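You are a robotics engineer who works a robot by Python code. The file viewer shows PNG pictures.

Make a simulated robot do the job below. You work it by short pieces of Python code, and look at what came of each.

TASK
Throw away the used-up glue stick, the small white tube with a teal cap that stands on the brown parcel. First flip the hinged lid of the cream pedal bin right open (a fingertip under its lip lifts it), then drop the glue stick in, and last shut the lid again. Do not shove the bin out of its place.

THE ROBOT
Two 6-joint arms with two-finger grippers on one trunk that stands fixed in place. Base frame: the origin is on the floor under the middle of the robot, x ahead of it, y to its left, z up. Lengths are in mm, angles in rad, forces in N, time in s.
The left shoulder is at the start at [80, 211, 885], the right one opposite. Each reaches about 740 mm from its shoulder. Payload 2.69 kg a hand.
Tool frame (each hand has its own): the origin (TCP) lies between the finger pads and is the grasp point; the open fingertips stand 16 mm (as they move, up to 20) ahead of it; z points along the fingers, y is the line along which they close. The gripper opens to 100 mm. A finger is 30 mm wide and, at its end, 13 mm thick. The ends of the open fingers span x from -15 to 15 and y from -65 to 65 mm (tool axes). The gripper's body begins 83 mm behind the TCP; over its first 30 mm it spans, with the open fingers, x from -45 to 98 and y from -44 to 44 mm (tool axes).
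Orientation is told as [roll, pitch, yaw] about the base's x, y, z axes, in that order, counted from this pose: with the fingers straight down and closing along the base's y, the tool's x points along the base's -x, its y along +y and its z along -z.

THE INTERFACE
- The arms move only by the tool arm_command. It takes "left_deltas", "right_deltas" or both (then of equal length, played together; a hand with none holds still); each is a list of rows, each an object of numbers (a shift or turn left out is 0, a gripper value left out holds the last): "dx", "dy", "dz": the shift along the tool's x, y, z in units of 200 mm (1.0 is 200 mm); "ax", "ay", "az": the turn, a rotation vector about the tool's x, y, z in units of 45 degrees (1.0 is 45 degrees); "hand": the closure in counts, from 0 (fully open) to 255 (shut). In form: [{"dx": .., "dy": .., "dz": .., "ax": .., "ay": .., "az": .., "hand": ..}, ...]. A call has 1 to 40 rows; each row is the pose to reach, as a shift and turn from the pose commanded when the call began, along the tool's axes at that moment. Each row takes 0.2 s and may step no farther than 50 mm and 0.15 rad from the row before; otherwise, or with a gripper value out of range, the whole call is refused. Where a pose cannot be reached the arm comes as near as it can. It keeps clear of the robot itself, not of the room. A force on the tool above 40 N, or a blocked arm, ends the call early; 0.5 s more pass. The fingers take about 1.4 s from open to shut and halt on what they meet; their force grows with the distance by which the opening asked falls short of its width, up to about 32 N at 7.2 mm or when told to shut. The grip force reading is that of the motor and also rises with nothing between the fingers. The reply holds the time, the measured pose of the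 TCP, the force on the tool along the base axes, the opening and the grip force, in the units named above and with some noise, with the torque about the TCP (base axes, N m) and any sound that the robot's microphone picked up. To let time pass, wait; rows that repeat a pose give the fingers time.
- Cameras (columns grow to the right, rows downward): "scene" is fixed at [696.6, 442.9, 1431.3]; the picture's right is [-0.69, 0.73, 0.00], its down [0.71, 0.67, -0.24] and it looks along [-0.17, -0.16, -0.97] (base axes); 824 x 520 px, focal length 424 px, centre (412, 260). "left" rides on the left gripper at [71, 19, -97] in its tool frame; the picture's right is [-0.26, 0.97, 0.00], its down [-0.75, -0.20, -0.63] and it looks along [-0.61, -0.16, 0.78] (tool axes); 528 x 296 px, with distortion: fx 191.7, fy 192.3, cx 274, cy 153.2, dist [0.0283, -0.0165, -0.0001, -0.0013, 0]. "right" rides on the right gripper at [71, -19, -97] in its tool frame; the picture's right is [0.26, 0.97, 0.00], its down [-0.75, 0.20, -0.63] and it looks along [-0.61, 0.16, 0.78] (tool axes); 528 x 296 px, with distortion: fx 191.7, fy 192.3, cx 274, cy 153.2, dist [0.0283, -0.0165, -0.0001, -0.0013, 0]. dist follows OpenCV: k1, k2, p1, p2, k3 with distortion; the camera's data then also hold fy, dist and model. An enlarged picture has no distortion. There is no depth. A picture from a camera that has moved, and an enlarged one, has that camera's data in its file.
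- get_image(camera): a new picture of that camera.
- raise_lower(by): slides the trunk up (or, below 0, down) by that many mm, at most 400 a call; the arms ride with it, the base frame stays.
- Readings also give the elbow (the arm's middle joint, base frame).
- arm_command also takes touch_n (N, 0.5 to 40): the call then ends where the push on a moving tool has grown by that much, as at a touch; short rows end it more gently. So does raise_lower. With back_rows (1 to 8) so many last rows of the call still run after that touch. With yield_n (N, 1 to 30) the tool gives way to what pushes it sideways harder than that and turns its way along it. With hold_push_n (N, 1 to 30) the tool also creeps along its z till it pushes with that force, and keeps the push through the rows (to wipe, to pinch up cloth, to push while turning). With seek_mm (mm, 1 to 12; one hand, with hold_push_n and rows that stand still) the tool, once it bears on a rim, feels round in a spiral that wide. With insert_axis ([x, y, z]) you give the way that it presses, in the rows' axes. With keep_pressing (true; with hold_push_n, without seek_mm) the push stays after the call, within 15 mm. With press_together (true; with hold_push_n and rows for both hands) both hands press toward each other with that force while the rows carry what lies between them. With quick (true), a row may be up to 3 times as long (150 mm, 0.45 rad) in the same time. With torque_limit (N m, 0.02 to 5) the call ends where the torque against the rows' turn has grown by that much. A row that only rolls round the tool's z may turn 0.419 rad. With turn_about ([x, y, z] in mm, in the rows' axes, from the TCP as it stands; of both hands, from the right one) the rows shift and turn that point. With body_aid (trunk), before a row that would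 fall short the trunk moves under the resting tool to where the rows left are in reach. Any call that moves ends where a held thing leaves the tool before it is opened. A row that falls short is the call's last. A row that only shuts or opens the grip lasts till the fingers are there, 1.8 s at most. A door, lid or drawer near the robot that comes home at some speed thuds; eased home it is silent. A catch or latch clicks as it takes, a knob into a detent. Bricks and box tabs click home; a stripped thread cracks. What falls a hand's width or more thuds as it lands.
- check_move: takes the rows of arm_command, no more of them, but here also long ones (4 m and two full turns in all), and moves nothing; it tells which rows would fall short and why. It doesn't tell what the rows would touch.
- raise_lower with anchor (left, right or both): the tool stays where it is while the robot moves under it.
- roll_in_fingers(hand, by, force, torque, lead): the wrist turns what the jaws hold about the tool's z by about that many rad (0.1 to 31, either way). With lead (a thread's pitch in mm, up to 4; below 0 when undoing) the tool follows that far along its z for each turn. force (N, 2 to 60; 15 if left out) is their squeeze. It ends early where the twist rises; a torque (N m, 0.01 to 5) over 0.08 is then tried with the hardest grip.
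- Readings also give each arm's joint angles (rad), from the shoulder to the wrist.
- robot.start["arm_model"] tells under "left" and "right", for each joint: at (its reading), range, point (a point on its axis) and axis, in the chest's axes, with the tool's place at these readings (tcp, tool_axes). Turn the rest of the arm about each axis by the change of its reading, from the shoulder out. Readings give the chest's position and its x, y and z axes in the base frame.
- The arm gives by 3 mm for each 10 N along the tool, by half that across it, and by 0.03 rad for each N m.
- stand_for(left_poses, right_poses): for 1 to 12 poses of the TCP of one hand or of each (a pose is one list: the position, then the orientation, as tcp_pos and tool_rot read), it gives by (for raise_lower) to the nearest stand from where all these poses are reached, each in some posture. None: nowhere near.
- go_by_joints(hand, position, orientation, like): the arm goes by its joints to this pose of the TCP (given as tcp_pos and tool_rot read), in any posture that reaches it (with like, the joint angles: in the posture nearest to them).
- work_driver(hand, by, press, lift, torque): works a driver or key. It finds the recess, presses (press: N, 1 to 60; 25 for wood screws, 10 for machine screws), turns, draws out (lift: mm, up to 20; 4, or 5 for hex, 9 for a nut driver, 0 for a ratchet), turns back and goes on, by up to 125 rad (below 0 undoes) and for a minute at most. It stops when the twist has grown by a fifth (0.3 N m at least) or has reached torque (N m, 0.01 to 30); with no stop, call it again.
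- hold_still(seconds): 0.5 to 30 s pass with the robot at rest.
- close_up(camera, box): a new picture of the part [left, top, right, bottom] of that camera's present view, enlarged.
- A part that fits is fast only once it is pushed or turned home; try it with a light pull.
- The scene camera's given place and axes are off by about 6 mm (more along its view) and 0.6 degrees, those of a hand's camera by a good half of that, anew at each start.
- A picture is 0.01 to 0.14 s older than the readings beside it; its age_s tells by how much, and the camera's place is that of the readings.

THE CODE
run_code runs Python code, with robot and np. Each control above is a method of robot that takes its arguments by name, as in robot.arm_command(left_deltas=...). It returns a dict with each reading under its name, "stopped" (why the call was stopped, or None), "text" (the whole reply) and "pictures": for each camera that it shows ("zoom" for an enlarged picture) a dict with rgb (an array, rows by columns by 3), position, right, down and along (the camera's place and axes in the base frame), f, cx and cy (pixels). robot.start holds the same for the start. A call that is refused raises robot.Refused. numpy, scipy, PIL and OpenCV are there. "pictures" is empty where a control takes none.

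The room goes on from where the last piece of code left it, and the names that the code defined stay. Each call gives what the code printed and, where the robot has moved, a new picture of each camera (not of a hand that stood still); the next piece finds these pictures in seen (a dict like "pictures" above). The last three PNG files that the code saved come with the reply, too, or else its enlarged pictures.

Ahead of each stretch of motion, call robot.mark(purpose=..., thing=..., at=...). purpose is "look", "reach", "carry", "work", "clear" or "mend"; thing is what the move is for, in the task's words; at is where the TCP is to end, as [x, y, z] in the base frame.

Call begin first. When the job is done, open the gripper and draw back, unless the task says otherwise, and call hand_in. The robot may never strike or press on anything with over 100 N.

Request:
begin()

```text
The code runs in /workdir/runs/start0.
time: 0.0
left_tcp_pos: [238.2, 297.3, 850.9]
left_tool_rot: [0.002, 0.001, -0.002]
left_wrist_force: [-0.4, 0.2, -0.3]
left_moment: [0.01, 0.01, 0.0]
left_width: 99.8
left_grip_force: 0.2
left_joint angles: [0.527, 1.923, 0.0, 2.199, -0.969, 1.763, -2.388]
left_elbow: [94.9, 479.0, 996.9]
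right_tcp_pos: [522.3, 68.2, 744.9]
right_tool_rot: [-0.001, 0.0, -0.001]
right_wrist_force: [-0.3, -0.1, -0.2]
right_moment: [0.02, 0.01, -0.01]
right_width: 100.0
right_grip_force: 0.0
right_joint angles: [1.532, -0.115, 0.0, 0.569, -2.861, 1.967, -2.601]
right_elbow: [351.1, -90.0, 882.5]
trunk travel left (down, up): [-441.0, 499.0]
chest position: [0.3, 0.5, 881.9]
chest axes: [[1.0, 0.0, -0.0001], [0.0, 1.0, -0.0002], [0.0001, 0.0002, 1.0]]
at 0 s; pictures: scene, right, left
```

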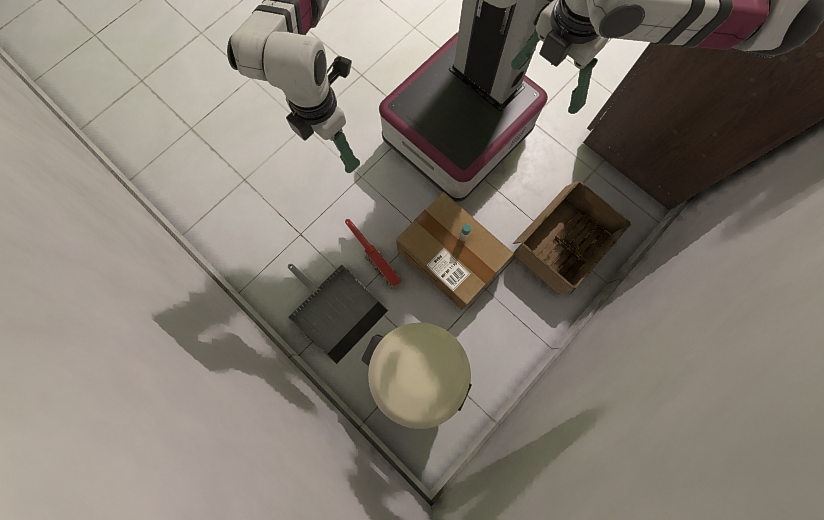

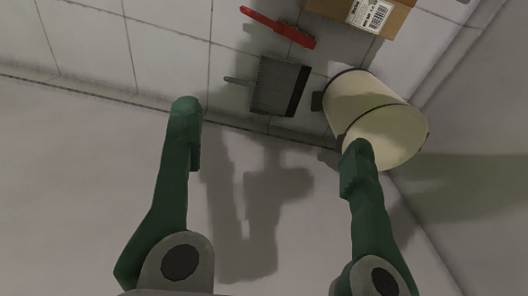

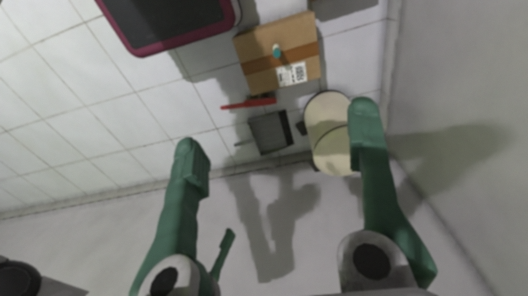

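```python
import json
from PIL import Image
S=robot.start
print(S.keys())
print(json.dumps(S['arm_model'],default=lambda a:np.array(a).tolist()))
for k,p in S['pictures'].items():
    print(k,{a:b for a,b in p.items() if a!='rgb'})
z1=robot.close_up(camera='scene',box=[340,300,500,450])
z2=robot.close_up(camera='scene',box=[385,180,525,320])
z3=robot.close_up(camera='right',box=[300,55,440,185])
for z in (z1,z2,z3):
    print({a:b for a,b in z['pictures']['zoom'].items() if a!='rgb'}, z['pictures']['zoom']['rgb'].shape)
```

```text
dict_keys(['stopped', 'text', 'time', 'left_tcp_pos', 'left_tool_rot', 'left_wrist_force', 'left_moment', 'left_width', 'left_grip_force', 'left_joint angles', 'left_elbow', 'right_tcp_pos', 'right_tool_rot', 'right_wrist_force', 'right_moment', 'right_width', 'right_grip_force', 'right_joint angles', 'right_elbow', 'trunk travel left (down, up)', 'chest position', 'chest axes', 'pictures', 'arm_model'])
{"left": {"at": [0.52657, 1.9237, 0.0, 2.19929, -0.96918, 1.76261, -2.38813], "range": [[-1.15192, 2.96706], [-0.40143, 2.56563], [0.0, 0.0], [0.03491, 2.51327], [-2.86234, 2.86234], [-2.00713, 2.00713], [-3.00197, 3.00197]], "point": [[69.9, 147.8, 0.1], [79.4, 211.3, 2.6], [77.1, 292.5, 31.8], [95.6, 477.7, 113.3], [162.8, 445.6, 142.9], [238.2, 296.4, 173.1], [238.2, 296.5, 118.1]], "axis": [[0.0, -0.9553, -0.2957], [0.8644, -0.1486, 0.4803], [0.0, 0.0, 0.0], [0.502, 0.3058, -0.809], [-0.7149, 0.6731, -0.1892], [0.6854, 0.7282, 0.0009], [0.0004, -0.0017, 1.0]], "slides": [false, false, false, false, false, false, false], "tcp": [238.1, 296.8, -31.9], "tool_axes": [[-1.0, 0.0016, 0.0004], [0.0016, 1.0, 0.0017], [-0.0004, 0.0017, -1.0]]}, "right": {"at": [1.53222, -0.11554, 0.0, 0.56968, -2.86007, 1.96699, -2.60002], "range": [[-1.15192, 2.96706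], [-0.40143, 2.56563], [0.0, 0.0], [0.03491, 2.51327], [-2.86234, 2.86234], [-2.00713, 2.00713], [-3.00197, 3.00197]], "point": [[69.9, -148.2, 0.0], [88.8, -207.0, 17.5], [167.7, -174.7, 4.3], [352.9, -91.0, -0.2], [425.1, -56.5, 4.5], [522.3, 68.3, 66.4], [522.3, 68.4, 11.4]], "axis": [[0.0, -0.9554, 0.2953], [-0.0383, -0.2951, -0.9547], [0.0, 0.0, 0.0], [0.4033, -0.8787, 0.2554], [0.7906, 0.4752, 0.3862], [-0.5154, 0.8569, 0.0009], [-0.0002, 0.0009, -1.0]], "slides": [false, false, false, false, false, false, false], "tcp": [522.3, 68.5, -138.6], "tool_axes": [[-1.0, 0.0, 0.0002], [0.0, 1.0, 0.0009], [-0.0002, 0.0009, -1.0]]}}
scene {'position': array([ 696.6,  442.9, 1431.3]), 'right': array([-0.6852,  0.7284,  0.    ]), 'down': array([ 0.708 ,  0.666 , -0.2351]), 'along': array([-0.1713, -0.1611, -0.972 ]), 'f': 424.3, 'cx': 412.0, 'cy': 260.0, 'age_s': 0.103}
right {'position': array([451.4,  49.8, 841.1]), 'right': array([-2.575e-01,  9.663e-01,  1.000e-04]), 'down': array([0.7506, 0.1999, 0.6298]), 'along': array([ 0.6086,  0.1623, -0.7768]), 'f': 191.7, 'cx': 274.0, 'cy': 153.2, 'fy': 192.3, 'dist': array([ 0.0283, -0.0165, -0.0001, -0.0013,  0.    ]), 'model': 'radial', 'age_s': 0.115}
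left {'position': array([166.8, 315.8, 947.4]), 'right': array([2.604e-01, 9.656e-01, 3.000e-04]), 'down': array([ 0.7504, -0.2026,  0.6291]), 'along': array([ 0.6075, -0.1635, -0.7773]), 'f': 191.7, 'cx': 274.0, 'cy': 153.2, 'fy': 192.3, 'dist': array([ 0.0283, -0.0165, -0.0001, -0.0013,  0.    ]), 'model': 'radial', 'age_s': 0.102}
{'position': array([ 696.6,  442.9, 1431.3]), 'right': array([-0.6852,  0.7284,  0.    ]), 'down': array([ 0.708 ,  0.666 , -0.2351]), 'along': array([-0.1713, -0.1611, -0.972 ]), 'f': 1470.9, 'cx': 384.3, 'cy': -138.7, 'age_s': 0.103} (520, 824, 3)
{'position': array([ 696.6,  442.9, 1431.3]), 'right': array([-0.6852,  0.7284,  0.    ]), 'down': array([ 0.708 ,  0.666 , -0.2351]), 'along': array([-0.1713, -0.1611, -0.972 ]), 'f': 1576.0, 'cx': 252.3, 'cy': 297.1, 'age_s': 0.103} (520, 824, 3)
{'position': array([451.4,  49.8, 841.1]), 'right': array([-2.575e-01,  9.663e-01,  1.000e-04]), 'down': array([0.7506, 0.1999, 0.6298]), 'along': array([ 0.6086,  0.1623, -0.7768]), 'f': 440.1, 'cx': 45.2, 'cy': 223.3, 'age_s': 0.115} (296, 528, 3)
at 0 s; pictures: 002_zoom.png, 003_zoom.png, 004_zoom.png
```

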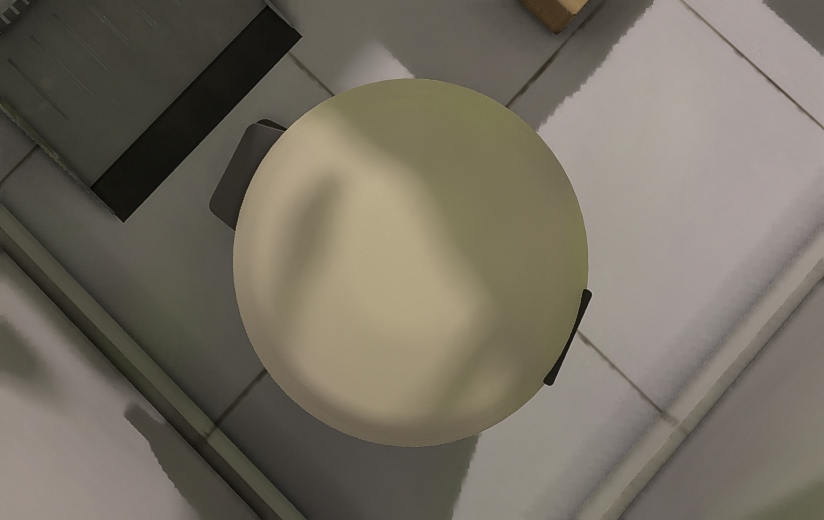

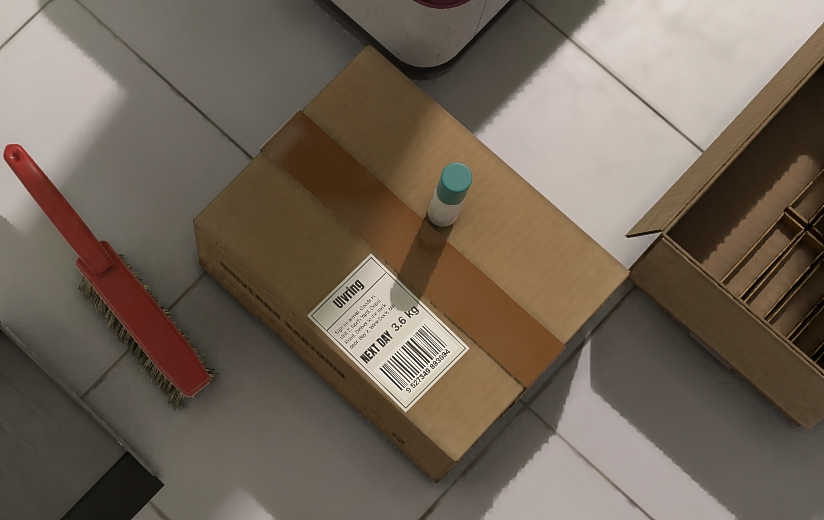

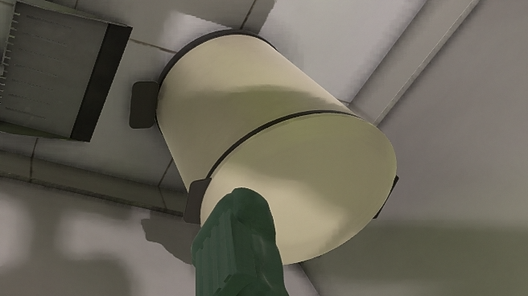

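```python
z4=robot.close_up(camera='right',box=[320,120,380,180])
z5=robot.close_up(camera='left',box=[285,80,385,185])
z6=robot.close_up(camera='left',box=[225,5,330,105])
for z in (z4,z5,z6):
    print({a:b for a,b in z['pictures']['zoom'].items() if a!='rgb'}, z['pictures']['zoom']['rgb'].shape)
def sv(z,n,k=2):
    a=z['pictures']['zoom']['rgb'] if 'pictures' in z else z['rgb']
    Image.fromarray(a).resize((a.shape[1]*k,a.shape[0]*k),Image.LANCZOS).save(n)
sv(z4,'a.png');sv(z5,'b.png');sv(z6,'c.png')
```

```text
{'position': array([451.4,  49.8, 841.1]), 'right': array([-2.575e-01,  9.663e-01,  1.000e-04]), 'down': array([0.7506, 0.1999, 0.6298]), 'along': array([ 0.6086,  0.1623, -0.7768]), 'f': 950.4, 'cx': -111.5, 'cy': 163.7, 'age_s': 0.115} (296, 528, 3)
{'position': array([166.8, 315.8, 947.4]), 'right': array([2.604e-01, 9.656e-01, 3.000e-04]), 'down': array([ 0.7504, -0.2026,  0.6291]), 'along': array([ 0.6075, -0.1635, -0.7773]), 'f': 544.1, 'cx': 91.7, 'cy': 206.1, 'age_s': 0.102} (296, 528, 3)
{'position': array([166.8, 315.8, 947.4]), 'right': array([2.604e-01, 9.656e-01, 3.000e-04]), 'down': array([ 0.7504, -0.2026,  0.6291]), 'along': array([ 0.6075, -0.1635, -0.7773]), 'f': 577.7, 'cx': 253.3, 'cy': 440.2, 'age_s': 0.102} (296, 528, 3)
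at 0 s; pictures: a.png, b.png, c.png
```

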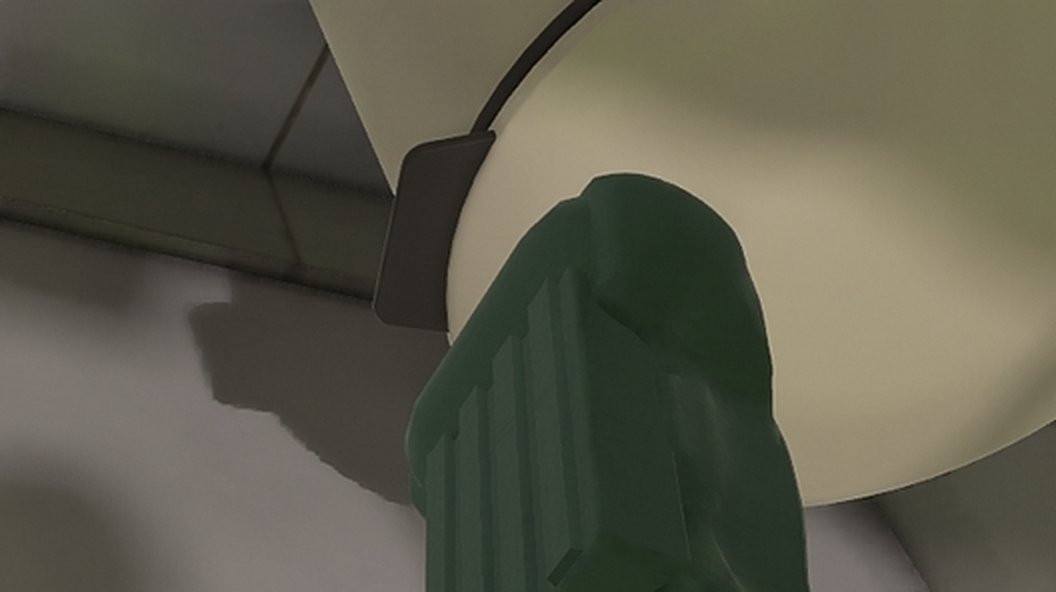

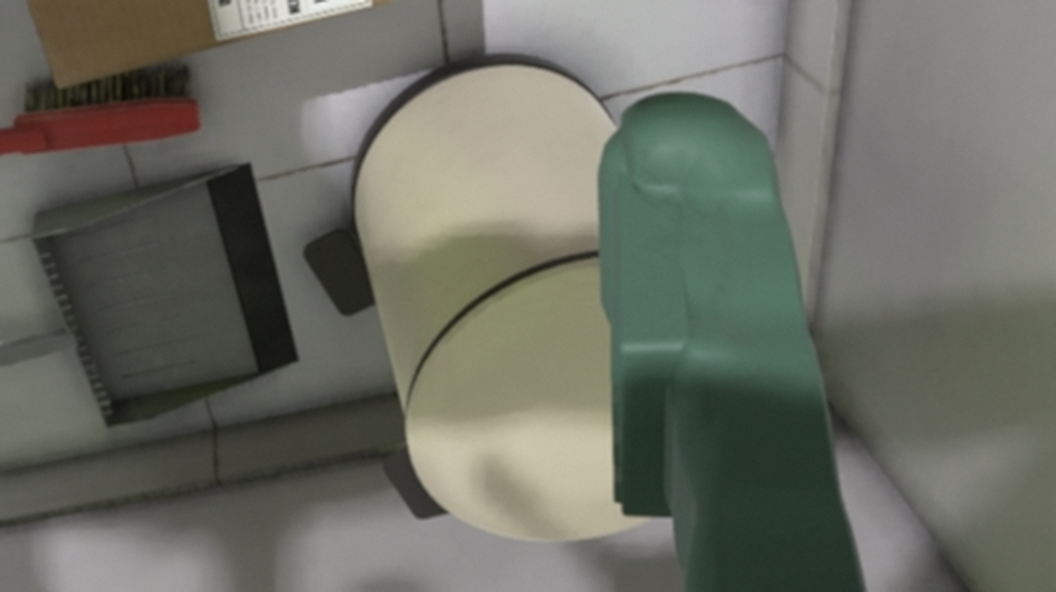

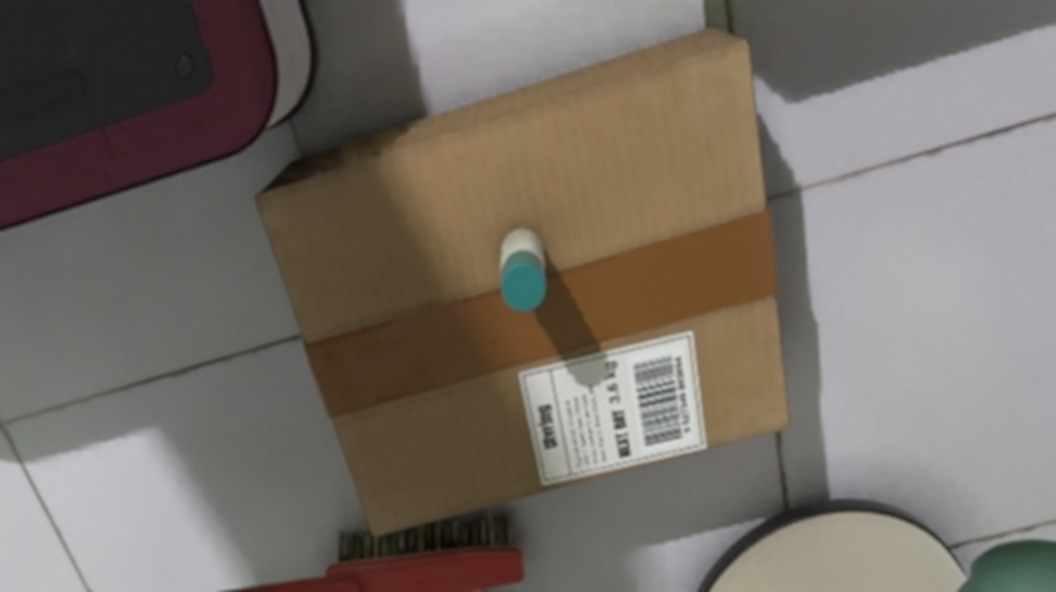

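```python
import cv2
def P(z): return z['pictures']['zoom'] if 'pictures' in z else z
def ray(p,u,v):
    p=P(p)
    f=p['f'];fy=p.get('fy',f)
    if p.get('dist') is not None:
        K=np.array([[f,0,p['cx']],[0,fy,p['cy']],[0,0,1]])
        x,y=cv2.undistortPoints(np.array([[[u,v]]],float),K,np.array(p['dist']))[0,0]
    else: x,y=(u-p['cx'])/f,(v-p['cy'])/fy
    d=np.array(p['right'])*x+np.array(p['down'])*y+np.array(p['along'])
    return np.array(p['position'],float),d/np.linalg.norm(d)
def onz(p,u,v,z):
    o,d=ray(p,u,v);return o+d*(z-o[2])/d[2]
def tri(*obs):
    A=np.zeros((3,3));b=np.zeros(3);rs=[ray(*o) for o in obs]
    for o,d in rs:
        M=np.eye(3)-np.outer(d,d);A+=M;b+=M@o
    X=np.linalg.solve(A,b)
    return X.round(1),[round(float(np.linalg.norm(np.cross(X-o,d))),1) for o,d in rs]
def proj(p,X):
    p=P(p);X=np.atleast_2d(X)-np.array(p['position'])
    x=X@np.array(p['right']);y=X@np.array(p['down']);z=X@np.array(p['along'])
    x=x/z;y=y/z
    if p.get('dist') is not None:
        k1,k2,p1,p2,k3=p['dist'];r=x*x+y*y;s=1+k1*r+k2*r*r+k3*r**3
        x,y=x*s+2*p1*x*y+p2*(r+2*x*x),y*s+p1*(r+2*y*y)+2*p2*x*y
    return np.c_[p['cx']+p['f']*x,p['cy']+p.get('fy',p['f'])*y]
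print('tab near corner',tri((z1,252,123),(z4,408/2,150/2),(z5,384/2,458/2)))
print('tab far corner',tri((z1,209,207),(z4,376/2,318/2),(z5,419/2,518/2)))
print('tab near root',tri((z1,285,130),(z4,494/2,135/2)))
print('tab far root',tri((z1,235,231),(z4,447/2,331/2),(z5,446/2,513/2)))
print('hinge a',tri((z1,588,291),(z3,398,177)))
print('hinge b',tri((z1,548,384),(z3,375,218)))
print('cap top',tri((z2,456.5,177),(z6,523/2,288/2)))
print('stick base',tri((z2,442,213),(z6,522/2,249/2)))
for n,a,b in [('c1',(371,45),(258,196)),('c2',(630,271),(747,42)),('c3',(457,461),(787,427)),('c4',(194,220),(374,536))]:
    print(n,tri((z2,*a),(z6,b[0]/2,b[1]/2)))
print('dustpan c', tri((z1,301,36),(z3,131,27),(z5,250/2,163/2)), tri((z1,124,222),(z3,89,142),(z5,298/2,360/2)))
print('pedal', tri((z3,134,82),(z5,303/2,247/2)),tri((z3,131,127),(z5,343/2,316/2)))
```

```text
tab near corner (array([715.8, 323.7, 348.5]), [4.1, 2.5, 3.2])
tab far corner (array([778.5, 341.9, 352.4]), [5.2, 1.0, 4.6])
tab near root (array([703.3, 346.9, 350.6]), [2.7, 2.7])
tab far root (array([777.1, 365.2, 353.8]), [7.1, 0.7, 7.5])
hinge a (array([636.9, 581.3, 352.9]), [2.0, 2.0])
hinge b (array([702.8, 601.9, 352.4]), [2.3, 2.3])
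cap top (array([309.1, 292.2, 251.9]), [5.5, 5.5])
stick base (array([308.5, 292.5, 151.8]), [5.1, 5.1])
c1 (array([239.7, 149. , 162. ]), [4.7, 4.7])
c2 (array([240.4, 440.3, 153.5]), [6.1, 6.1])
c3 (array([458.3, 439.7, 149.5]), [7.0, 7.0])
c4 (array([456.7, 145.1, 155.9]), [4.7, 4.7])
dustpan c (array([629.3, 260.2,  -0.8]), [6.5, 2.2, 4.5]) (array([870.2, 260. ,  -2.5]), [6.6, 1.3, 5.5])
pedal (array([708.4, 288.5,  42.9]), [0.4, 0.4]) (array([788.5, 312.3,  55.8]), [1.5, 1.5])
at 0 s; pictures: none, as the robot has not moved
```

```python
sc=S['pictures']['scene']
for uv in [(433,493),(420,485),(560,350),(668,212),(240,295),(100,160),(300,355)]:
    print(uv,onz(sc,*uv,0).round())
z7=robot.close_up(camera='scene',box=[350,322,400,372])
z8=robot.close_up(camera='scene',box=[440,370,495,425])
z9=robot.close_up(camera='scene',box=[380,380,580,520])
```

```text
(433, 493) [935. 756.   0.]
(420, 485) [946. 712.   0.]
(560, 350) [332. 771.   0.]
(668, 212) [-310.  750.    0.]
(240, 295) [ 935. -137.    0.]
(100, 160) [ 955. -890.    0.]
(300, 355) [931. 158.   0.]
at 0 s; pictures: 008_zoom.png, 009_zoom.png, 010_zoom.png
```

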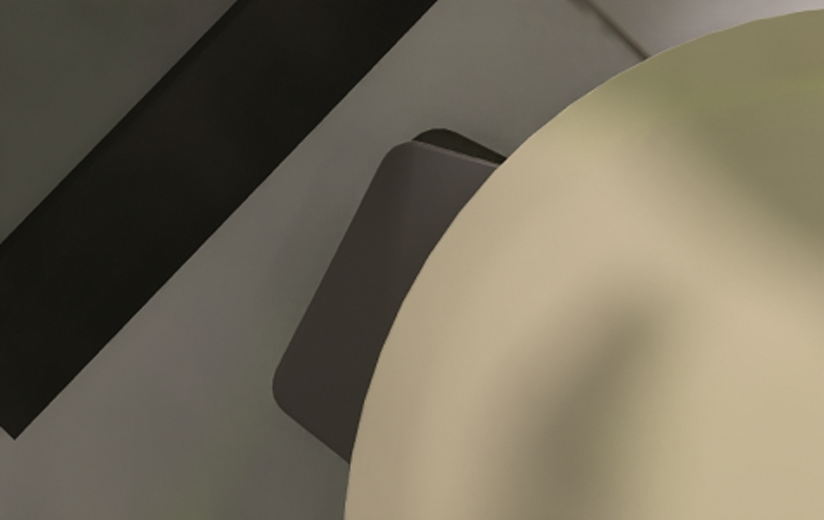

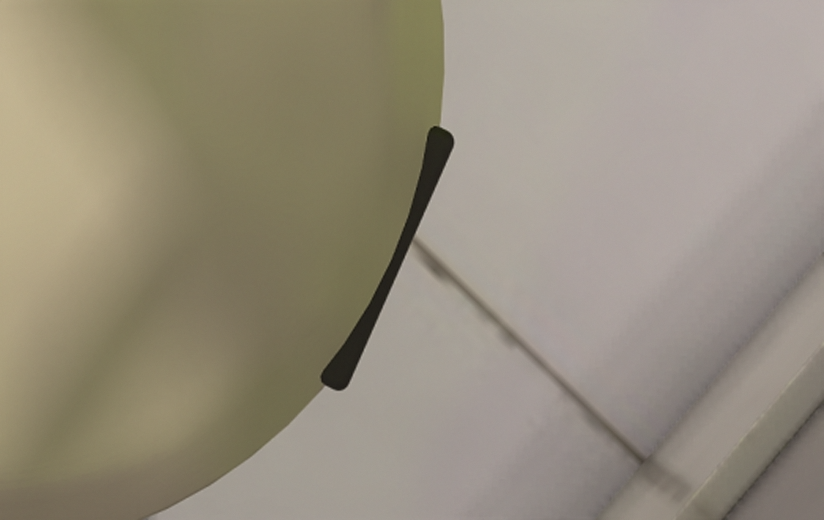

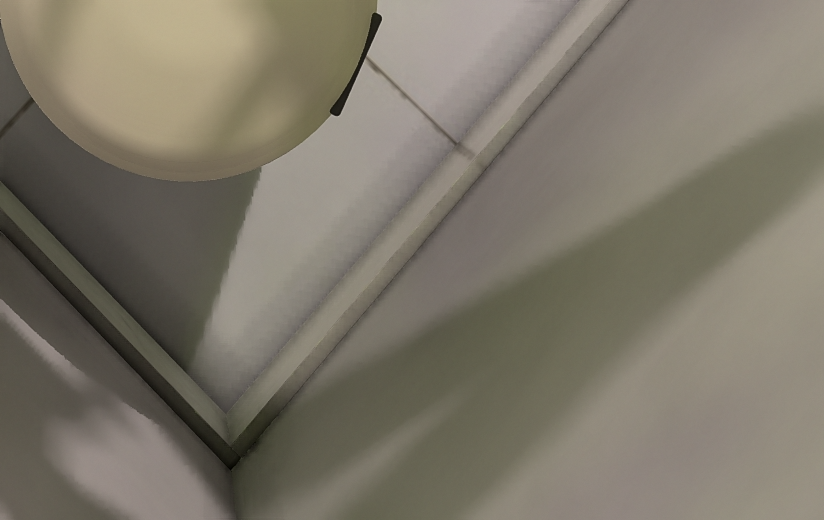

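```python
from scipy.spatial.transform import Rotation as Rot, Slerp
from scipy.optimize import least_squares
np.set_printoptions(suppress=True,precision=3,linewidth=200)
obs={
 'tabn':[('s',z1,252,123),('r',z4,408/2,150/2),('l',z5,384/2,458/2)],
 'tabf':[('s',z1,209,207),('r',z4,376/2,318/2),('l',z5,419/2,518/2)],
 'rootn':[('s',z1,285,130),('r',z4,494/2,135/2)],
 'ha':[('s',z1,590,291),('r',z3,398,177)],
 'hb':[('s',z1,551,385),('r',z3,376,218)],
 'cap':[('s',z2,456.5,177),('l',z6,523/2,288/2)],
 'base':[('s',z2,442,213),('l',z6,522/2,249/2)],
 'c1':[('s',z2,371,45),('l',z6,258/2,196/2)],
 'c2':[('s',z2,630,271),('l',z6,747/2,42/2)],
 'c3':[('s',z2,457,461),('l',z6,787/2,427/2),('r',S['pictures']['right'],393,40)],
 'c4':[('s',z2,194,220),('l',z6,374/2,536/2)],
 'l1':[('s',z2,372,254),('l',z6,519/2,372/2)],
 'l2':[('s',z2,469,348),('l',z6,693/2,331/2)],
 'l3':[('s',z2,406,411),('l',z6,707/2,448/2)],
 'l4':[('s',z2,307,315),('l',z6,542/2,487/2)],
 'd1':[('s',z1,301,36),('r',z3,131,27),('l',z5,250/2,163/2)],
 'd2':[('s',z1,124,222),('r',z3,89,142),('l',z5,298/2,360/2)],
}
def adj(p,c):
    p=dict(P(p));R=Rot.from_rotvec(c[3:]).as_matrix()
    p['position']=np.array(p['position'])+c[:3]
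    for k in('right','down','along'):p[k]=R@np.array(p[k])
    return p
names=list(obs)
X0=np.array([tri(*[o[1:] for o in obs[n]])[0] for n in names])
ci={'s':0,'r':1,'l':2}
sig=np.array([[4,4,6,.006,.006,.006],[2.2,2.2,2.2,.004,.004,.004],[2.2,2.2,2.2,.004,.004,.004]])
def res(v):
    C=v[:18].reshape(3,6);X=v[18:].reshape(-1,3);r=list((C/sig).ravel())
    for n,x in zip(names,X):
        for c,p,u,w in obs[n]:
            r+=list((proj(adj(p,C[ci[c]]),x)[0]-[u,w])/(1.2 if c=='s' else .8))
    for n in('d1','d2'): r.append((X[names.index(n)][2]-2)/2)
    zs=[X[names.index(n)][2] for n in('c1','c2','c3','c4','l1','l2','l3','l4','base')]
    r+=list((np.array(zs)-np.mean(zs))/1.)
    return np.array(r)
o=least_squares(res,np.r_[np.zeros(18),X0.ravel()],x_scale=np.r_[sig.ravel(),np.ones(X0.size)])
C=o.x[:18].reshape(3,6);XX=dict(zip(names,o.x[18:].reshape(-1,3)))
print(C,o.cost)
for n in names:print(n,XX[n].round(1))
# lid outline
a=P(z1)['rgb'].astype(float)
m=((a[...,0]-a[...,2]>18)&(a[...,1]-a[...,2]>12)).astype(np.uint8)
m=cv2.morphologyEx(m,cv2.MORPH_OPEN,np.ones((5,5)))
cs,_=cv2.findContours(m,cv2.RETR_EXTERNAL,cv2.CHAIN_APPROX_NONE);c=max(cs,key=cv2.contourArea)[:,0]
pa=adj(z1,C[0])
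W=np.array([onz(pa,u,v,352) for u,v in c])
f=least_squares(lambda q:np.hypot(W[:,0]-q[0],W[:,1]-q[1])-q[2],[700,460,128],loss='soft_l1')
print('lid',f.x,np.std(f.fun))
p7=adj(z7,C[0]);p8=adj(z8,C[0])
for uv in[(388,155),(275,375),(412,141),(502,165),(285,413),(350,463)]:print('tab',onz(p7,*uv,351).round(1))
for uv in[(429,125),(456,136),(345,393),(319,381)]:print('hinge',onz(p8,*uv,354).round(1))

AM=S['arm_model']
def fk(q,side='left',cz=881.9,allp=False):
    m=AM[side];R=np.eye(3);t=np.zeros(3);pts=[]
    for i in range(7):
        p=np.array(m['point'][i]);pts.append(R@p+t)
        if i==2: continue
        Ri=Rot.from_rotvec(np.array(m['axis'][i])*(q[i]-m['at'][i])).as_matrix()
        t=R@(p-Ri@p)+t;R=R@Ri
    off=np.array([.3,.5,cz])
    T=R@np.array(m['tcp'])+t+off;RR=R@np.array(m['tool_axes']).T
    return (T,RR,np.array(pts)+off) if allp else (T,RR)
R0=np.diag([-1.,1,-1])
def rpy2R(r): return Rot.from_euler('xyz',r).as_matrix()@R0
def R2rpy(R): return Rot.from_matrix(R@R0.T).as_euler('xyz')
idx=[0,1,3,4,5,6];rg=np.array(AM['left']['range'])[idx]
def ik(T,R,q0,cz):
    def r(v):
        q=np.zeros(7);q[idx]=v;t,RR=fk(q,cz=cz)
        return np.r_[t-T,200*Rot.from_matrix(RR@R.T).as_rotvec()]
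    s=least_squares(r,np.clip(np.array(q0)[idx],rg[:,0]+1e-4,rg[:,1]-1e-4),bounds=(rg[:,0],rg[:,1]),max_nfev=60)
    q=np.zeros(7);q[idx]=s.x;return q,np.linalg.norm(s.fun)
print(fk(S['left_joint angles']))
```

```text
[[ 1.008 -1.006 -5.527 -0.006 -0.001  0.001]
 [-0.384 -0.337 -0.941  0.    -0.002 -0.   ]
 [ 0.079  0.641  1.837  0.002 -0.     0.001]] 10.03908149036755
tabn [716.7 321.4 351.7]
tabf [778.8 340.1 354.5]
rootn [703.4 342.  355.5]
ha [636.9 574.  358.2]
hb [701.9 595.6 357.7]
cap [311.5 288.7 248.2]
base [310.9 289.2 152. ]
c1 [241.3 143.6 152.6]
c2 [242.7 436.8 152.6]
c3 [460.4 436.2 152.2]
c4 [459.8 141.1 152.4]
l1 [379.1 269.8 152.5]
l2 [383.8 382.9 152.6]
l3 [459.  380.2 152.8]
l4 [455.6 266.  152.8]
d1 [630.5 257.7   2.1]
d2 [870.4 257.9   1.7]
lid [705.731 466.863 125.113] 0.7495419125696358
tab [720.7 321.  351. ]
tab [775.8 337.7 351. ]
tab [714.4 322.9 351. ]
tab [703.6 342.6 351. ]
tab [780.4 345.6 351. ]
tab [778.  364.9 351. ]
hinge [638.7 569.8 354. ]
hinge [636.  576.6 354. ]
hinge [702.  597.5 354. ]
hinge [704.4 590.9 354. ]
(array([238.428, 297.246, 850.05 ]), array([[-1.   ,  0.002, -0.   ],
       [ 0.002,  1.   ,  0.001],
       [ 0.   ,  0.001, -1.   ]]))
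at 0 s; pictures: none, as the robot has not moved
```

```python
H=np.array([670.3,583.7,352.]);ang=np.radians(17.0)
h=np.array([np.cos(ang),np.sin(ang),0]);r0=np.array([np.sin(ang),-np.cos(ang),0]);Z=np.array([0,0,1.])
def lidpose(th,rad=267,s=-15,n=0,flip=False,roll=None):
    t=np.radians(th);r=np.cos(t)*r0+np.sin(t)*Z;nn=-np.sin(t)*r0+np.cos(t)*Z
    T=H+rad*r+s*h+n*nn
    if roll is not None:
        t=np.radians(roll);r=np.cos(t)*r0+np.sin(t)*Z
    x=-r if flip else r
    return T,np.c_[x,np.cross(h,x),h]
rng=np.random.default_rng(0)
def sols(T,R,cz,n=25):
    out=[]
    for i in range(n):
        q0=np.zeros(7);q0[idx]=rng.uniform(rg[:,0],rg[:,1])
        q,e=ik(T,R,q0,cz)
        if e<.5 and not any(np.abs(q-o).max()<.05 for o in out):out.append(q)
    return out
import time;t0=time.time()
for cz in (550,):
  for flip in (False,True):
    for q in sols(*lidpose(0,flip=flip),cz,14):
        print('cz',cz,'flip',flip)
        for th in range(0,116,10):
            q,e=ik(*lidpose(th,flip=flip),q,cz);print('  ',th,q,round(e,1),fk(q,cz=cz,allp=True)[2][3].round())
print(time.time()-t0)
```

```text
cz 550 flip False
   0 [ 0.722  0.38   0.     1.061  2.51   0.387 -0.606] 0.0 [293. 291. 373.]
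   10 [ 0.735  0.442  0.     1.172  2.749  0.48  -0.634] 0.0 [294. 307. 383.]
   20 [ 0.762  0.502  0.     1.251  2.862  0.572 -0.539] 4.6 [298. 321. 396.]
   30 [ 0.794  0.55   0.     1.303  2.862  0.645 -0.353] 17.3 [302. 331. 409.]
   40 [ 0.824  0.61   0.     1.327  2.862  0.687 -0.157] 30.6 [304. 344. 423.]
   50 [0.845 0.681 0.    1.325 2.862 0.691 0.051] 44.1 [302. 359. 438.]
   60 [0.853 0.761 0.    1.295 2.862 0.648 0.278] 56.9 [297. 377. 452.]
   70 [0.844 0.852 0.    1.236 2.862 0.548 0.527] 68.0 [286. 397. 465.]
   80 [0.817 0.951 0.    1.148 2.862 0.388 0.8  ] 75.8 [270. 418. 477.]
   90 [0.784 1.048 0.    1.034 2.862 0.197 1.08 ] 79.4 [252. 436. 489.]
   100 [0.76  1.125 0.    0.903 2.862 0.021 1.333] 79.4 [238. 449. 501.]
   110 [ 1.024  1.129  0.     0.691  1.221 -0.506  3.002] 4.2 [267. 435. 548.]
cz 550 flip False
   0 [ 0.763  0.323  0.     0.612 -1.928 -0.284 -2.442] 0.0 [302. 273. 377.]
   10 [ 0.758  0.289  0.     0.794 -1.344 -0.299 -2.899] 0.0 [301. 264. 373.]
   20 [ 0.781  0.303  0.     0.899 -1.075 -0.341 -3.002] 8.5 [306. 266. 379.]
   30 [ 0.808  0.342  0.     0.98  -0.887 -0.388 -3.002] 17.4 [311. 275. 389.]
   40 [ 0.83   0.399  0.     1.069 -0.68  -0.455 -3.002] 23.1 [314. 289. 400.]
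   50 [ 0.845  0.483  0.     1.171 -0.444 -0.547 -3.002] 23.8 [314. 310. 412.]
   60 [ 0.85   0.608  0.     1.275 -0.163 -0.657 -3.002] 17.0 [309. 341. 429.]
   70 [ 0.861  0.761  0.     1.297  0.128 -0.706 -3.002] 3.9 [298. 376. 454.]
   80 [ 0.866  0.884  0.     1.238  0.33  -0.664 -2.936] 0.0 [285. 402. 475.]
   90 [ 0.866  0.984  0.     1.145  0.521 -0.595 -2.884] 0.0 [272. 421. 492.]
   100 [ 0.885  1.064  0.     1.008  0.766 -0.526 -2.922] 0.0 [263. 433. 510.]
   110 [ 0.917  1.12   0.     0.848  1.018 -0.479 -3.002] 4.9 [258. 440. 526.]
cz 550 flip True
   0 [ 0.763  0.323  0.     0.611 -1.929 -0.284  0.701] 0.0 [302. 273. 377.]
   10 [ 0.758  0.289  0.     0.794 -1.345 -0.299  0.244] 0.0 [301. 264. 373.]
   20 [ 0.776  0.285  0.     0.985 -0.835 -0.402 -0.125] 0.0 [305. 262. 377.]
   30 [ 0.802  0.335  0.     1.136 -0.528 -0.525 -0.244] 0.0 [310. 274. 387.]
   40 [ 0.829  0.42   0.     1.236 -0.322 -0.627 -0.222] 0.0 [313. 295. 401.]
   50 [ 0.851  0.527  0.     1.293 -0.153 -0.695 -0.134] 0.0 [313. 321. 419.]
   60 [ 0.864  0.647  0.     1.311  0.005 -0.723 -0.017] 0.0 [308. 350. 438.]
   70 [ 0.868  0.769  0.     1.293  0.163 -0.71   0.104] 0.0 [298. 378. 457.]
   80 [ 0.866  0.884  0.     1.238  0.33  -0.664  0.206] 0.0 [285. 402. 475.]
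   90 [ 0.867  0.984  0.     1.145  0.521 -0.596  0.258] 0.0 [272. 421. 492.]
   100 [ 0.886  1.064  0.     1.008  0.766 -0.527  0.22 ] 0.0 [263. 433. 510.]
   110 [ 0.966  1.126  0.     0.777  1.122 -0.491  0.002] 0.0 [262. 438. 536.]
cz 550 flip True
   0 [0.722 0.38  0.    1.061 2.509 0.387 2.536] 0.0 [293. 291. 373.]
   10 [0.735 0.442 0.    1.171 2.749 0.48  2.508] 0.0 [294. 307. 383.]
   20 [0.762 0.502 0.    1.25  2.862 0.572 2.602] 4.6 [298. 321. 396.]
   30 [0.794 0.55  0.    1.302 2.862 0.645 2.788] 17.3 [302. 331. 409.]
   40 [0.824 0.61  0.    1.327 2.862 0.687 2.984] 30.6 [304. 344. 423.]
   50 [0.9   0.65  0.    1.313 2.862 0.798 3.002] 55.0 [314. 348. 446.]
   60 [0.998 0.692 0.    1.241 2.862 0.892 3.002] 89.3 [324. 351. 475.]
   70 [1.143 0.739 0.    1.044 2.862 0.919 3.002] 124.1 [336. 351. 518.]
   80 [1.644 0.843 0.    0.035 2.862 0.401 3.002] 132.8 [333. 335. 657.]
   90 [1.682 0.907 0.    0.035 2.862 0.507 3.002] 158.3 [321. 347. 670.]
   100 [1.708 0.97  0.    0.035 2.862 0.599 3.002] 186.8 [308. 360. 679.]
   110 [1.723 1.03  0.    0.035 2.862 0.683 3.002] 218.3 [297. 372. 685.]
1.293562889099121
at 0 s; pictures: none, as the robot has not moved
```

```python
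G=np.array([311,289,222.])
def handR(tilt,yaw,roll=0):
    # tilt from straight down toward heading yaw; roll about own z
    return Rot.from_euler('z',yaw,degrees=True).as_matrix()@Rot.from_euler('y',-tilt,degrees=True).as_matrix()@R0@Rot.from_euler('z',roll,degrees=True).as_matrix()
for cz in (550,):
  for tilt,yaw in [(0,20),(25,20),(45,20),(30,-40),(30,70)]:
    print('grasp',cz,tilt,yaw)
    for q in sols(G,handR(tilt,yaw),cz,14):print('   ',q,fk(q,cz=cz,allp=True)[2][3].round())
  for tilt,yaw in [(50,22),(65,22)]:
    print('drop',cz,tilt,yaw)
    for q in sols(np.array([680,452,380.]),handR(tilt,yaw),cz,14):print('   ',q,fk(q,cz=cz,allp=True)[2][3].round())
for cz in (450,500,580):
    for q in sols(*lidpose(0),cz,14):
        print('cz',cz)
        for th in range(0,116,10):
            q,e=ik(*lidpose(th),q,cz);print('  ',th,q,round(e,1),fk(q,cz=cz,allp=True)[2][3].round())
```

```text
grasp 550 0 20
    [ 0.086  0.754  0.     2.076 -2.287  2.007 -2.392] [122. 408. 344.]
grasp 550 25 20
    [-0.159  0.741  0.     2.415 -2.641  1.738 -2.347] [ 53. 407. 337.]
    [-0.153 -0.141  0.     2.476 -0.255 -1.888  0.12 ] [ 55. 173. 264.]
grasp 550 45 20
    [-0.444 -0.4    0.     2.479 -0.289 -1.221 -0.106] [ -7.  97. 296.]
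grasp 550 30 -40
    [-0.335  1.078  0.     2.08  -1.93   1.022  2.726] [ 23. 465. 417.]
    [-0.365  0.71   0.     2.497  0.838 -1.42  -0.192] [ -5. 398. 341.]
grasp 550 30 70
    [-0.038 -0.401  0.     2.175 -0.891 -1.747  0.804] [ 89. 100. 285.]
drop 550 50 22
    [ 0.87   0.549  0.     1.072  0.18  -1.155  0.383] [315. 325. 426.]
    [ 0.886  0.79   0.     0.889 -2.669  1.041 -2.966] [299. 381. 464.]
drop 550 65 22
    [ 0.711  0.78   0.     1.106 -2.786  0.815 -2.798] [270. 390. 426.]
    [ 0.704  0.507  0.     1.201 -0.006 -0.881  0.511] [286. 326. 384.]
cz 450
   0 [ 0.806  0.256  0.     0.982 -0.839 -0.433  2.645] 0.0 [310. 252. 281.]
   10 [ 0.86   0.275  0.     1.107 -0.593 -0.563  2.561] 0.0 [321. 253. 295.]
   20 [ 0.919  0.326  0.     1.193 -0.422 -0.681  2.583] 0.0 [331. 263. 314.]
   30 [ 0.977  0.402  0.     1.248 -0.278 -0.776  2.658] 0.0 [339. 278. 336.]
   40 [ 1.031  0.495  0.     1.273 -0.143 -0.845  2.762] 0.0 [343. 299. 359.]
   50 [ 1.076  0.601  0.     1.271 -0.007 -0.883  2.878] 0.0 [342. 322. 384.]
   60 [ 1.113  0.711  0.     1.24   0.132 -0.891  2.992] 0.0 [336. 346. 407.]
   70 [ 1.174  0.836  0.     1.136  0.351 -0.864  3.002] 10.5 [326. 370. 438.]
   80 [ 1.24   0.937  0.     0.981  0.548 -0.81   3.002] 15.2 [316. 387. 466.]
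   90 [ 1.307  1.014  0.     0.807  0.709 -0.753  3.002] 12.9 [306. 397. 491.]
   100 [ 1.368  1.075  0.     0.632  0.845 -0.698  3.002] 5.0 [296. 405. 510.]
   110 [ 1.467  1.13   0.     0.389  1.021 -0.638  2.898] 6.4 [285. 408. 536.]
cz 500
   0 [ 0.742  0.436  0.     1.176  2.75   0.492 -0.816] 0.0 [296. 305. 334.]
   10 [ 0.782  0.483  0.     1.252  2.862  0.593 -0.732] 3.0 [302. 315. 348.]
   20 [ 0.829  0.518  0.     1.303  2.862  0.681 -0.56 ] 14.4 [310. 320. 363.]
   30 [ 0.877  0.564  0.     1.328  2.862  0.744 -0.38 ] 26.8 [316. 328. 379.]
   40 [ 0.92   0.621  0.     1.329  2.862  0.778 -0.193] 40.0 [319. 339. 397.]
   50 [0.954 0.687 0.    1.306 2.862 0.776 0.005] 53.5 [319. 353. 414.]
   60 [0.976 0.761 0.    1.258 2.862 0.73  0.216] 66.5 [315. 368. 430.]
   70 [0.98  0.843 0.    1.185 2.862 0.63  0.449] 78.1 [306. 386. 443.]
   80 [0.962 0.935 0.    1.085 2.862 0.463 0.709] 87.1 [291. 406. 454.]
   90 [0.927 1.032 0.    0.965 2.862 0.248 0.989] 92.1 [273. 425. 463.]
   100 [0.888 1.118 0.    0.845 2.862 0.052 1.259] 93.1 [255. 441. 471.]
   110 [ 1.498  1.134  0.     0.18   1.259 -0.582  2.586] 0.0 [284. 407. 593.]
cz 580
   0 [ 0.729  0.339  0.     0.967  2.275  0.337 -0.392] 0.0 [295. 280. 401.]
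   10 [ 0.72   0.409  0.     1.106  2.617  0.415 -0.52 ] 0.0 [292. 299. 406.]
   20 [ 0.732  0.487  0.     1.204  2.838  0.502 -0.513] 0.0 [292. 319. 417.]
   30 [ 0.754  0.541  0.     1.271  2.862  0.58  -0.341] 11.2 [295. 331. 429.]
   40 [ 0.776  0.602  0.     1.31   2.862  0.627 -0.141] 24.6 [295. 345. 442.]
   50 [0.79  0.674 0.    1.319 2.862 0.636 0.073] 37.9 [293. 361. 455.]
   60 [0.793 0.758 0.    1.298 2.862 0.596 0.305] 50.5 [287. 380. 469.]
   70 [0.78  0.851 0.    1.246 2.862 0.5   0.559] 61.1 [276. 400. 482.]
   80 [0.754 0.95  0.    1.161 2.862 0.35  0.832] 68.3 [260. 421. 495.]
   90 [0.727 1.044 0.    1.045 2.862 0.171 1.105] 71.4 [244. 439. 509.]
   100 [0.714 1.115 0.    0.904 2.862 0.    1.347] 71.1 [233. 450. 521.]
   110 [ 0.928  1.115  0.     0.737  1.265 -0.445  3.002] 4.1 [260. 439. 557.]
cz 580
   0 [ 0.794  0.336  0.     0.466 -2.255 -0.331 -2.093] 0.0 [308. 275. 415.]
   10 [ 0.752  0.318  0.     0.682 -1.728 -0.273 -2.479] 0.0 [300. 272. 404.]
   20 [ 0.75   0.297  0.     0.872 -1.122 -0.318 -2.951] 0.0 [299. 267. 402.]
   30 [ 0.769  0.332  0.     0.974 -0.887 -0.366 -3.002] 8.5 [303. 275. 409.]
   40 [ 0.786  0.39   0.     1.066 -0.681 -0.426 -3.002] 15.1 [306. 290. 418.]
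   50 [ 0.795  0.473  0.     1.169 -0.446 -0.51  -3.002] 16.8 [305. 311. 430.]
   60 [ 0.797  0.595  0.     1.268 -0.171 -0.608 -3.002] 11.2 [300. 342. 445.]
   70 [ 0.804  0.743  0.     1.29   0.114 -0.646 -2.997] 0.0 [290. 376. 469.]
   80 [ 0.797  0.859  0.     1.243  0.284 -0.601 -2.894] 0.0 [277. 401. 487.]
   90 [ 0.794  0.96   0.     1.157  0.482 -0.532 -2.841] 0.0 [265. 421. 504.]
   100 [ 0.809  1.042  0.     1.027  0.746 -0.461 -2.889] 0.0 [256. 434. 523.]
   110 [ 0.842  1.102  0.     0.869  1.039 -0.418 -3.002] 4.6 [252. 441. 540.]
at 0 s; pictures: none, as the robot has not moved
```

```python
def lidpose2(th,pitch=0,yaw=0,rad=267,s=-15,n=0,lag=0):
    # pitch: fingers slope toward the lid's underside; yaw: fingers point radially outward (lid frame)
    T,R=lidpose(th,rad,s,n,roll=th-lag)
    # tool x = radial out, tool y = -normal
    R=R@Rot.from_euler('y',yaw,degrees=True).as_matrix()@Rot.from_euler('x',-pitch,degrees=True).as_matrix()
    return T,R
print(lidpose2(0,20,5)[1][:,2])
qA=np.array([0.711,0.6,0.,1.106,-2.7,0.815,-1.3])
for cz in (480,540,600):
  for pitch in (15,25,35,45):
    for yaw in (0,7,14):
        q,e=ik(*lidpose2(0,pitch,yaw,s=-25),qA,cz);print(cz,pitch,yaw,q,round(e,1))
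```

```text
[ 0.919  0.195 -0.342]
480 15 0 [ 0.813  0.589  0.     1.169 -2.862  0.758 -1.284] 25.7
480 15 7 [ 0.795  0.578  0.     1.183 -2.862  0.72  -1.319] 4.1
480 15 14 [ 0.784  0.608  0.     1.111 -2.626  0.629 -1.539] 0.0
480 25 0 [ 0.902  0.585  0.     1.121 -2.862  0.965 -1.285] 16.2
480 25 7 [ 0.885  0.586  0.     1.123 -2.821  0.923 -1.361] 0.0
480 25 14 [ 0.875  0.625  0.     1.053 -2.605  0.845 -1.563] 0.0
480 35 0 [ 1.016  0.576  0.     0.996 -2.862  1.122 -1.31 ] 7.7
480 35 7 [ 1.001  0.595  0.     0.981 -2.767  1.077 -1.43 ] 0.0
480 35 14 [ 0.994  0.629  0.     0.924 -2.597  1.022 -1.609] 0.0
480 45 0 [ 1.166  0.567  0.     0.765 -2.862  1.215 -1.364] 1.5
480 45 7 [ 1.151  0.595  0.     0.746 -2.745  1.179 -1.51 ] 0.0
480 45 14 [ 1.148  0.622  0.     0.695 -2.614  1.141 -1.68 ] 0.0
540 15 0 [ 0.752  0.534  0.     1.036 -2.862  0.556 -1.327] 28.4
540 15 7 [ 0.733  0.525  0.     1.056 -2.862  0.53  -1.362] 6.4
540 15 14 [ 0.725  0.543  0.     0.975 -2.574  0.44  -1.655] 0.0
540 25 0 [ 0.827  0.54   0.     1.023 -2.862  0.791 -1.312] 19.7
540 25 7 [ 0.809  0.533  0.     1.041 -2.854  0.762 -1.369] 0.0
540 25 14 [ 0.802  0.568  0.     0.96  -2.597  0.68  -1.625] 0.0
540 35 0 [ 0.932  0.537  0.     0.926 -2.862  0.967 -1.323] 10.9
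540 35 7 [ 0.917  0.547  0.     0.922 -2.788  0.929 -1.438] 0.0
540 35 14 [ 0.911  0.579  0.     0.858 -2.597  0.872 -1.648] 0.0
540 45 0 [ 1.076  0.53   0.     0.719 -2.862  1.076 -1.364] 3.4
540 45 7 [ 1.061  0.553  0.     0.704 -2.752  1.042 -1.516] 0.0
540 45 14 [ 1.059  0.579  0.     0.648 -2.607  1.002 -1.707] 0.0
600 15 0 [ 0.745  0.469  0.     0.792 -2.862  0.291 -1.387] 27.6
600 15 7 [ 0.718  0.464  0.     0.844 -2.862  0.298 -1.416] 5.6
600 15 14 [ 0.713  0.435  0.     0.669 -2.038  0.157 -2.291] 0.0
600 25 0 [ 0.797  0.486  0.     0.835 -2.862  0.567 -1.358] 21.1
600 25 7 [ 0.774  0.479  0.     0.873 -2.862  0.557 -1.406] 0.5
600 25 14 [ 0.771  0.504  0.     0.766 -2.508  0.466 -1.782] 0.0
600 35 0 [ 0.893  0.49   0.     0.764 -2.862  0.765 -1.357] 12.9
600 35 7 [ 0.872  0.496  0.     0.777 -2.797  0.738 -1.473] 0.0
600 35 14 [ 0.87   0.523  0.     0.698 -2.561  0.677 -1.744] 0.0
600 45 0 [ 1.042  0.488  0.     0.551 -2.862  0.874 -1.39 ] 4.7
600 45 7 [ 1.022  0.506  0.     0.55  -2.748  0.847 -1.558] 0.0
600 45 14 [ 1.025  0.53   0.     0.478 -2.574  0.805 -1.792] 0.0
at 0 s; pictures: none, as the robot has not moved
```

```python
robot.close_up(camera='scene',box=[270,50,390,180])
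robot.close_up(camera='scene',box=[495,0,625,120])
robot.close_up(camera='right',box=[100,80,440,296])
def lippose(th,pitch=22,yaw=10,gap=36,rc=262.5,sc_=-38,n=0,back=0,zc=-8):
    t=np.radians(th);r=np.cos(t)*r0+np.sin(t)*Z;nn=-np.sin(t)*r0+np.cos(t)*Z
    R=np.c_[r,np.cross(h,r),h]@Rot.from_euler('y',yaw,degrees=True).as_matrix()@Rot.from_euler('x',-pitch,degrees=True).as_matrix()
    Cc=H+rc*r+sc_*h+n*nn
    return Cc-R@np.array([0,gap/2,zc+back]),R
for cz in (520,560):
    q=qA;print(cz)
    for th in range(0,121,10):
        pit=np.interp(th,[0,20,90,115],[22,22,0,-8])
        T,R=lippose(th,pit);q,e=ik(T,R,q,cz);print(th,round(pit),T.round(),q,round(e,1),fk(q,cz=cz,allp=True)[2][3].round())
    q=np.array([0.086,0.754,0.,2.076,-2.287,2.0,-2.392])
    for tilt in (0,10,20,30):
        q,e=ik(G,handR(tilt,10),q,cz);print('grasp',tilt,q,round(e,1),fk(q,cz=cz,allp=True)[2][3].round())
print('open box',[onz(adj(sc,C[0]),*uv,150).round() for uv in[(514,243),(579,181),(630,223),(571,294)]])
print('cabinet',[onz(adj(sc,C[0]),*uv,0).round() for uv in[(585,143),(668,209)]])
```

```text
520
0 22 [725. 323. 366.] [ 0.815  0.58   0.     1.083 -2.75   0.756 -1.44 ] 0.0 [304. 337. 387.]
10 22 [723. 329. 411.] [ 0.849  0.653  0.     1.104 -2.591  0.781 -1.362] 0.0 [305. 352. 405.]
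20 22 [719. 343. 455.] [ 0.88   0.733  0.     1.093 -2.419  0.779 -1.297] 0.0 [304. 369. 424.]
30 19 [712. 364. 497.] [ 0.878  0.809  0.     1.097 -2.282  0.705 -1.202] 0.0 [296. 386. 435.]
40 16 [702. 392. 534.] [ 0.872  0.883  0.     1.082 -2.15   0.62  -1.11 ] 0.0 [286. 401. 446.]
50 13 [691. 425. 565.] [ 0.862  0.952  0.     1.05  -2.019  0.53  -1.027] 0.0 [276. 415. 456.]
60 9 [679. 463. 589.] [ 0.849  1.011  0.     1.002 -1.885  0.441 -0.957] 0.0 [266. 426. 464.]
70 6 [665. 504. 606.] [ 0.836  1.06   0.     0.939 -1.744  0.361 -0.905] 0.0 [257. 435. 471.]
80 3 [651. 548. 615.] [ 0.826  1.095  0.     0.861 -1.591  0.294 -0.876] 0.0 [251. 441. 476.]
90 0 [636. 592. 616.] [ 0.825  1.117  0.     0.768 -1.429  0.246 -0.869] 0.0 [247. 445. 480.]
100 -3 [622. 636. 609.] [ 0.839  1.127  0.     0.654 -1.269  0.22  -0.877] 0.0 [248. 445. 484.]
110 -6 [608. 677. 593.] [ 0.881  1.124  0.     0.502 -1.111  0.222 -0.91 ] 0.0 [253. 443. 491.]
120 -8 [596. 716. 571.] [ 1.046  1.094  0.     0.176 -0.802  0.315 -1.199] 0.0 [275. 428. 516.]
grasp 0 [ 0.126  0.849  0.     2.116 -2.149  2.007 -2.476] 5.3 [131. 427. 335.]
grasp 10 [ 0.054  0.878  0.     2.26  -2.237  1.904 -2.422] 0.0 [112. 433. 338.]
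grasp 20 [-0.054  0.924  0.     2.388 -2.347  1.743 -2.371] 0.0 [ 84. 442. 346.]
grasp 30 [-0.181  0.938  0.     2.494 -2.515  1.585 -2.335] 0.0 [ 52. 445. 349.]
560
0 22 [725. 323. 366.] [ 0.775  0.541  0.     1.006 -2.756  0.637 -1.469] 0.0 [299. 330. 413.]
10 22 [723. 329. 411.] [ 0.794  0.614  0.     1.054 -2.59   0.676 -1.398] 0.0 [298. 347. 427.]
20 22 [719. 343. 455.] [ 0.814  0.695  0.     1.065 -2.409  0.686 -1.338] 0.0 [296. 364. 444.]
30 19 [712. 364. 497.] [ 0.804  0.771  0.     1.082 -2.262  0.617 -1.25 ] 0.0 [288. 382. 453.]
40 16 [702. 392. 534.] [ 0.792  0.844  0.     1.077 -2.116  0.534 -1.167] 0.0 [278. 398. 463.]
50 13 [691. 425. 565.] [ 0.777  0.911  0.     1.052 -1.965  0.445 -1.1  ] 0.0 [268. 412. 472.]
60 9 [679. 463. 589.] [ 0.761  0.968  0.     1.01  -1.8    0.357 -1.057] 0.0 [259. 424. 480.]
70 6 [665. 504. 606.] [ 0.745  1.01   0.     0.953 -1.612  0.277 -1.048] 0.0 [251. 432. 485.]
80 3 [651. 548. 615.] [ 0.733  1.038  0.     0.884 -1.4    0.212 -1.076] 0.0 [246. 437. 489.]
90 0 [636. 592. 616.] [ 0.731  1.054  0.     0.805 -1.174  0.165 -1.127] 0.0 [243. 440. 491.]
100 -3 [622. 636. 609.] [ 0.745  1.061  0.     0.706 -0.966  0.141 -1.173] 0.0 [245. 440. 495.]
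110 -6 [608. 677. 593.] [ 0.786  1.062  0.     0.565 -0.796  0.151 -1.203] 0.0 [250. 438. 502.]
120 -8 [596. 716. 571.] [ 0.942  1.045  0.     0.245 -0.568  0.28  -1.38 ] 0.0 [273. 427. 528.]
grasp 0 [ 0.068  0.732  0.     2.06  -2.323  1.989 -2.596] 0.0 [117. 404. 349.]
grasp 10 [-0.034  0.771  0.     2.198 -2.386  1.832 -2.551] 0.0 [ 88. 413. 353.]
grasp 20 [-0.15   0.793  0.     2.314 -2.496  1.664 -2.517] 0.0 [ 57. 418. 357.]
grasp 30 [-0.28   0.781  0.     2.401 -2.65   1.48  -2.502] 0.0 [ 21. 414. 359.]
open box [array([216., 417., 150.]), array([-88., 435., 150.]), array([-84., 641., 150.]), array([221., 646., 150.])]
cabinet [array([-315.,  357.,    0.]), array([-311.,  731.,    0.])]
at 0 s; pictures: 011_zoom.png, 012_zoom.png, 013_zoom.png
```

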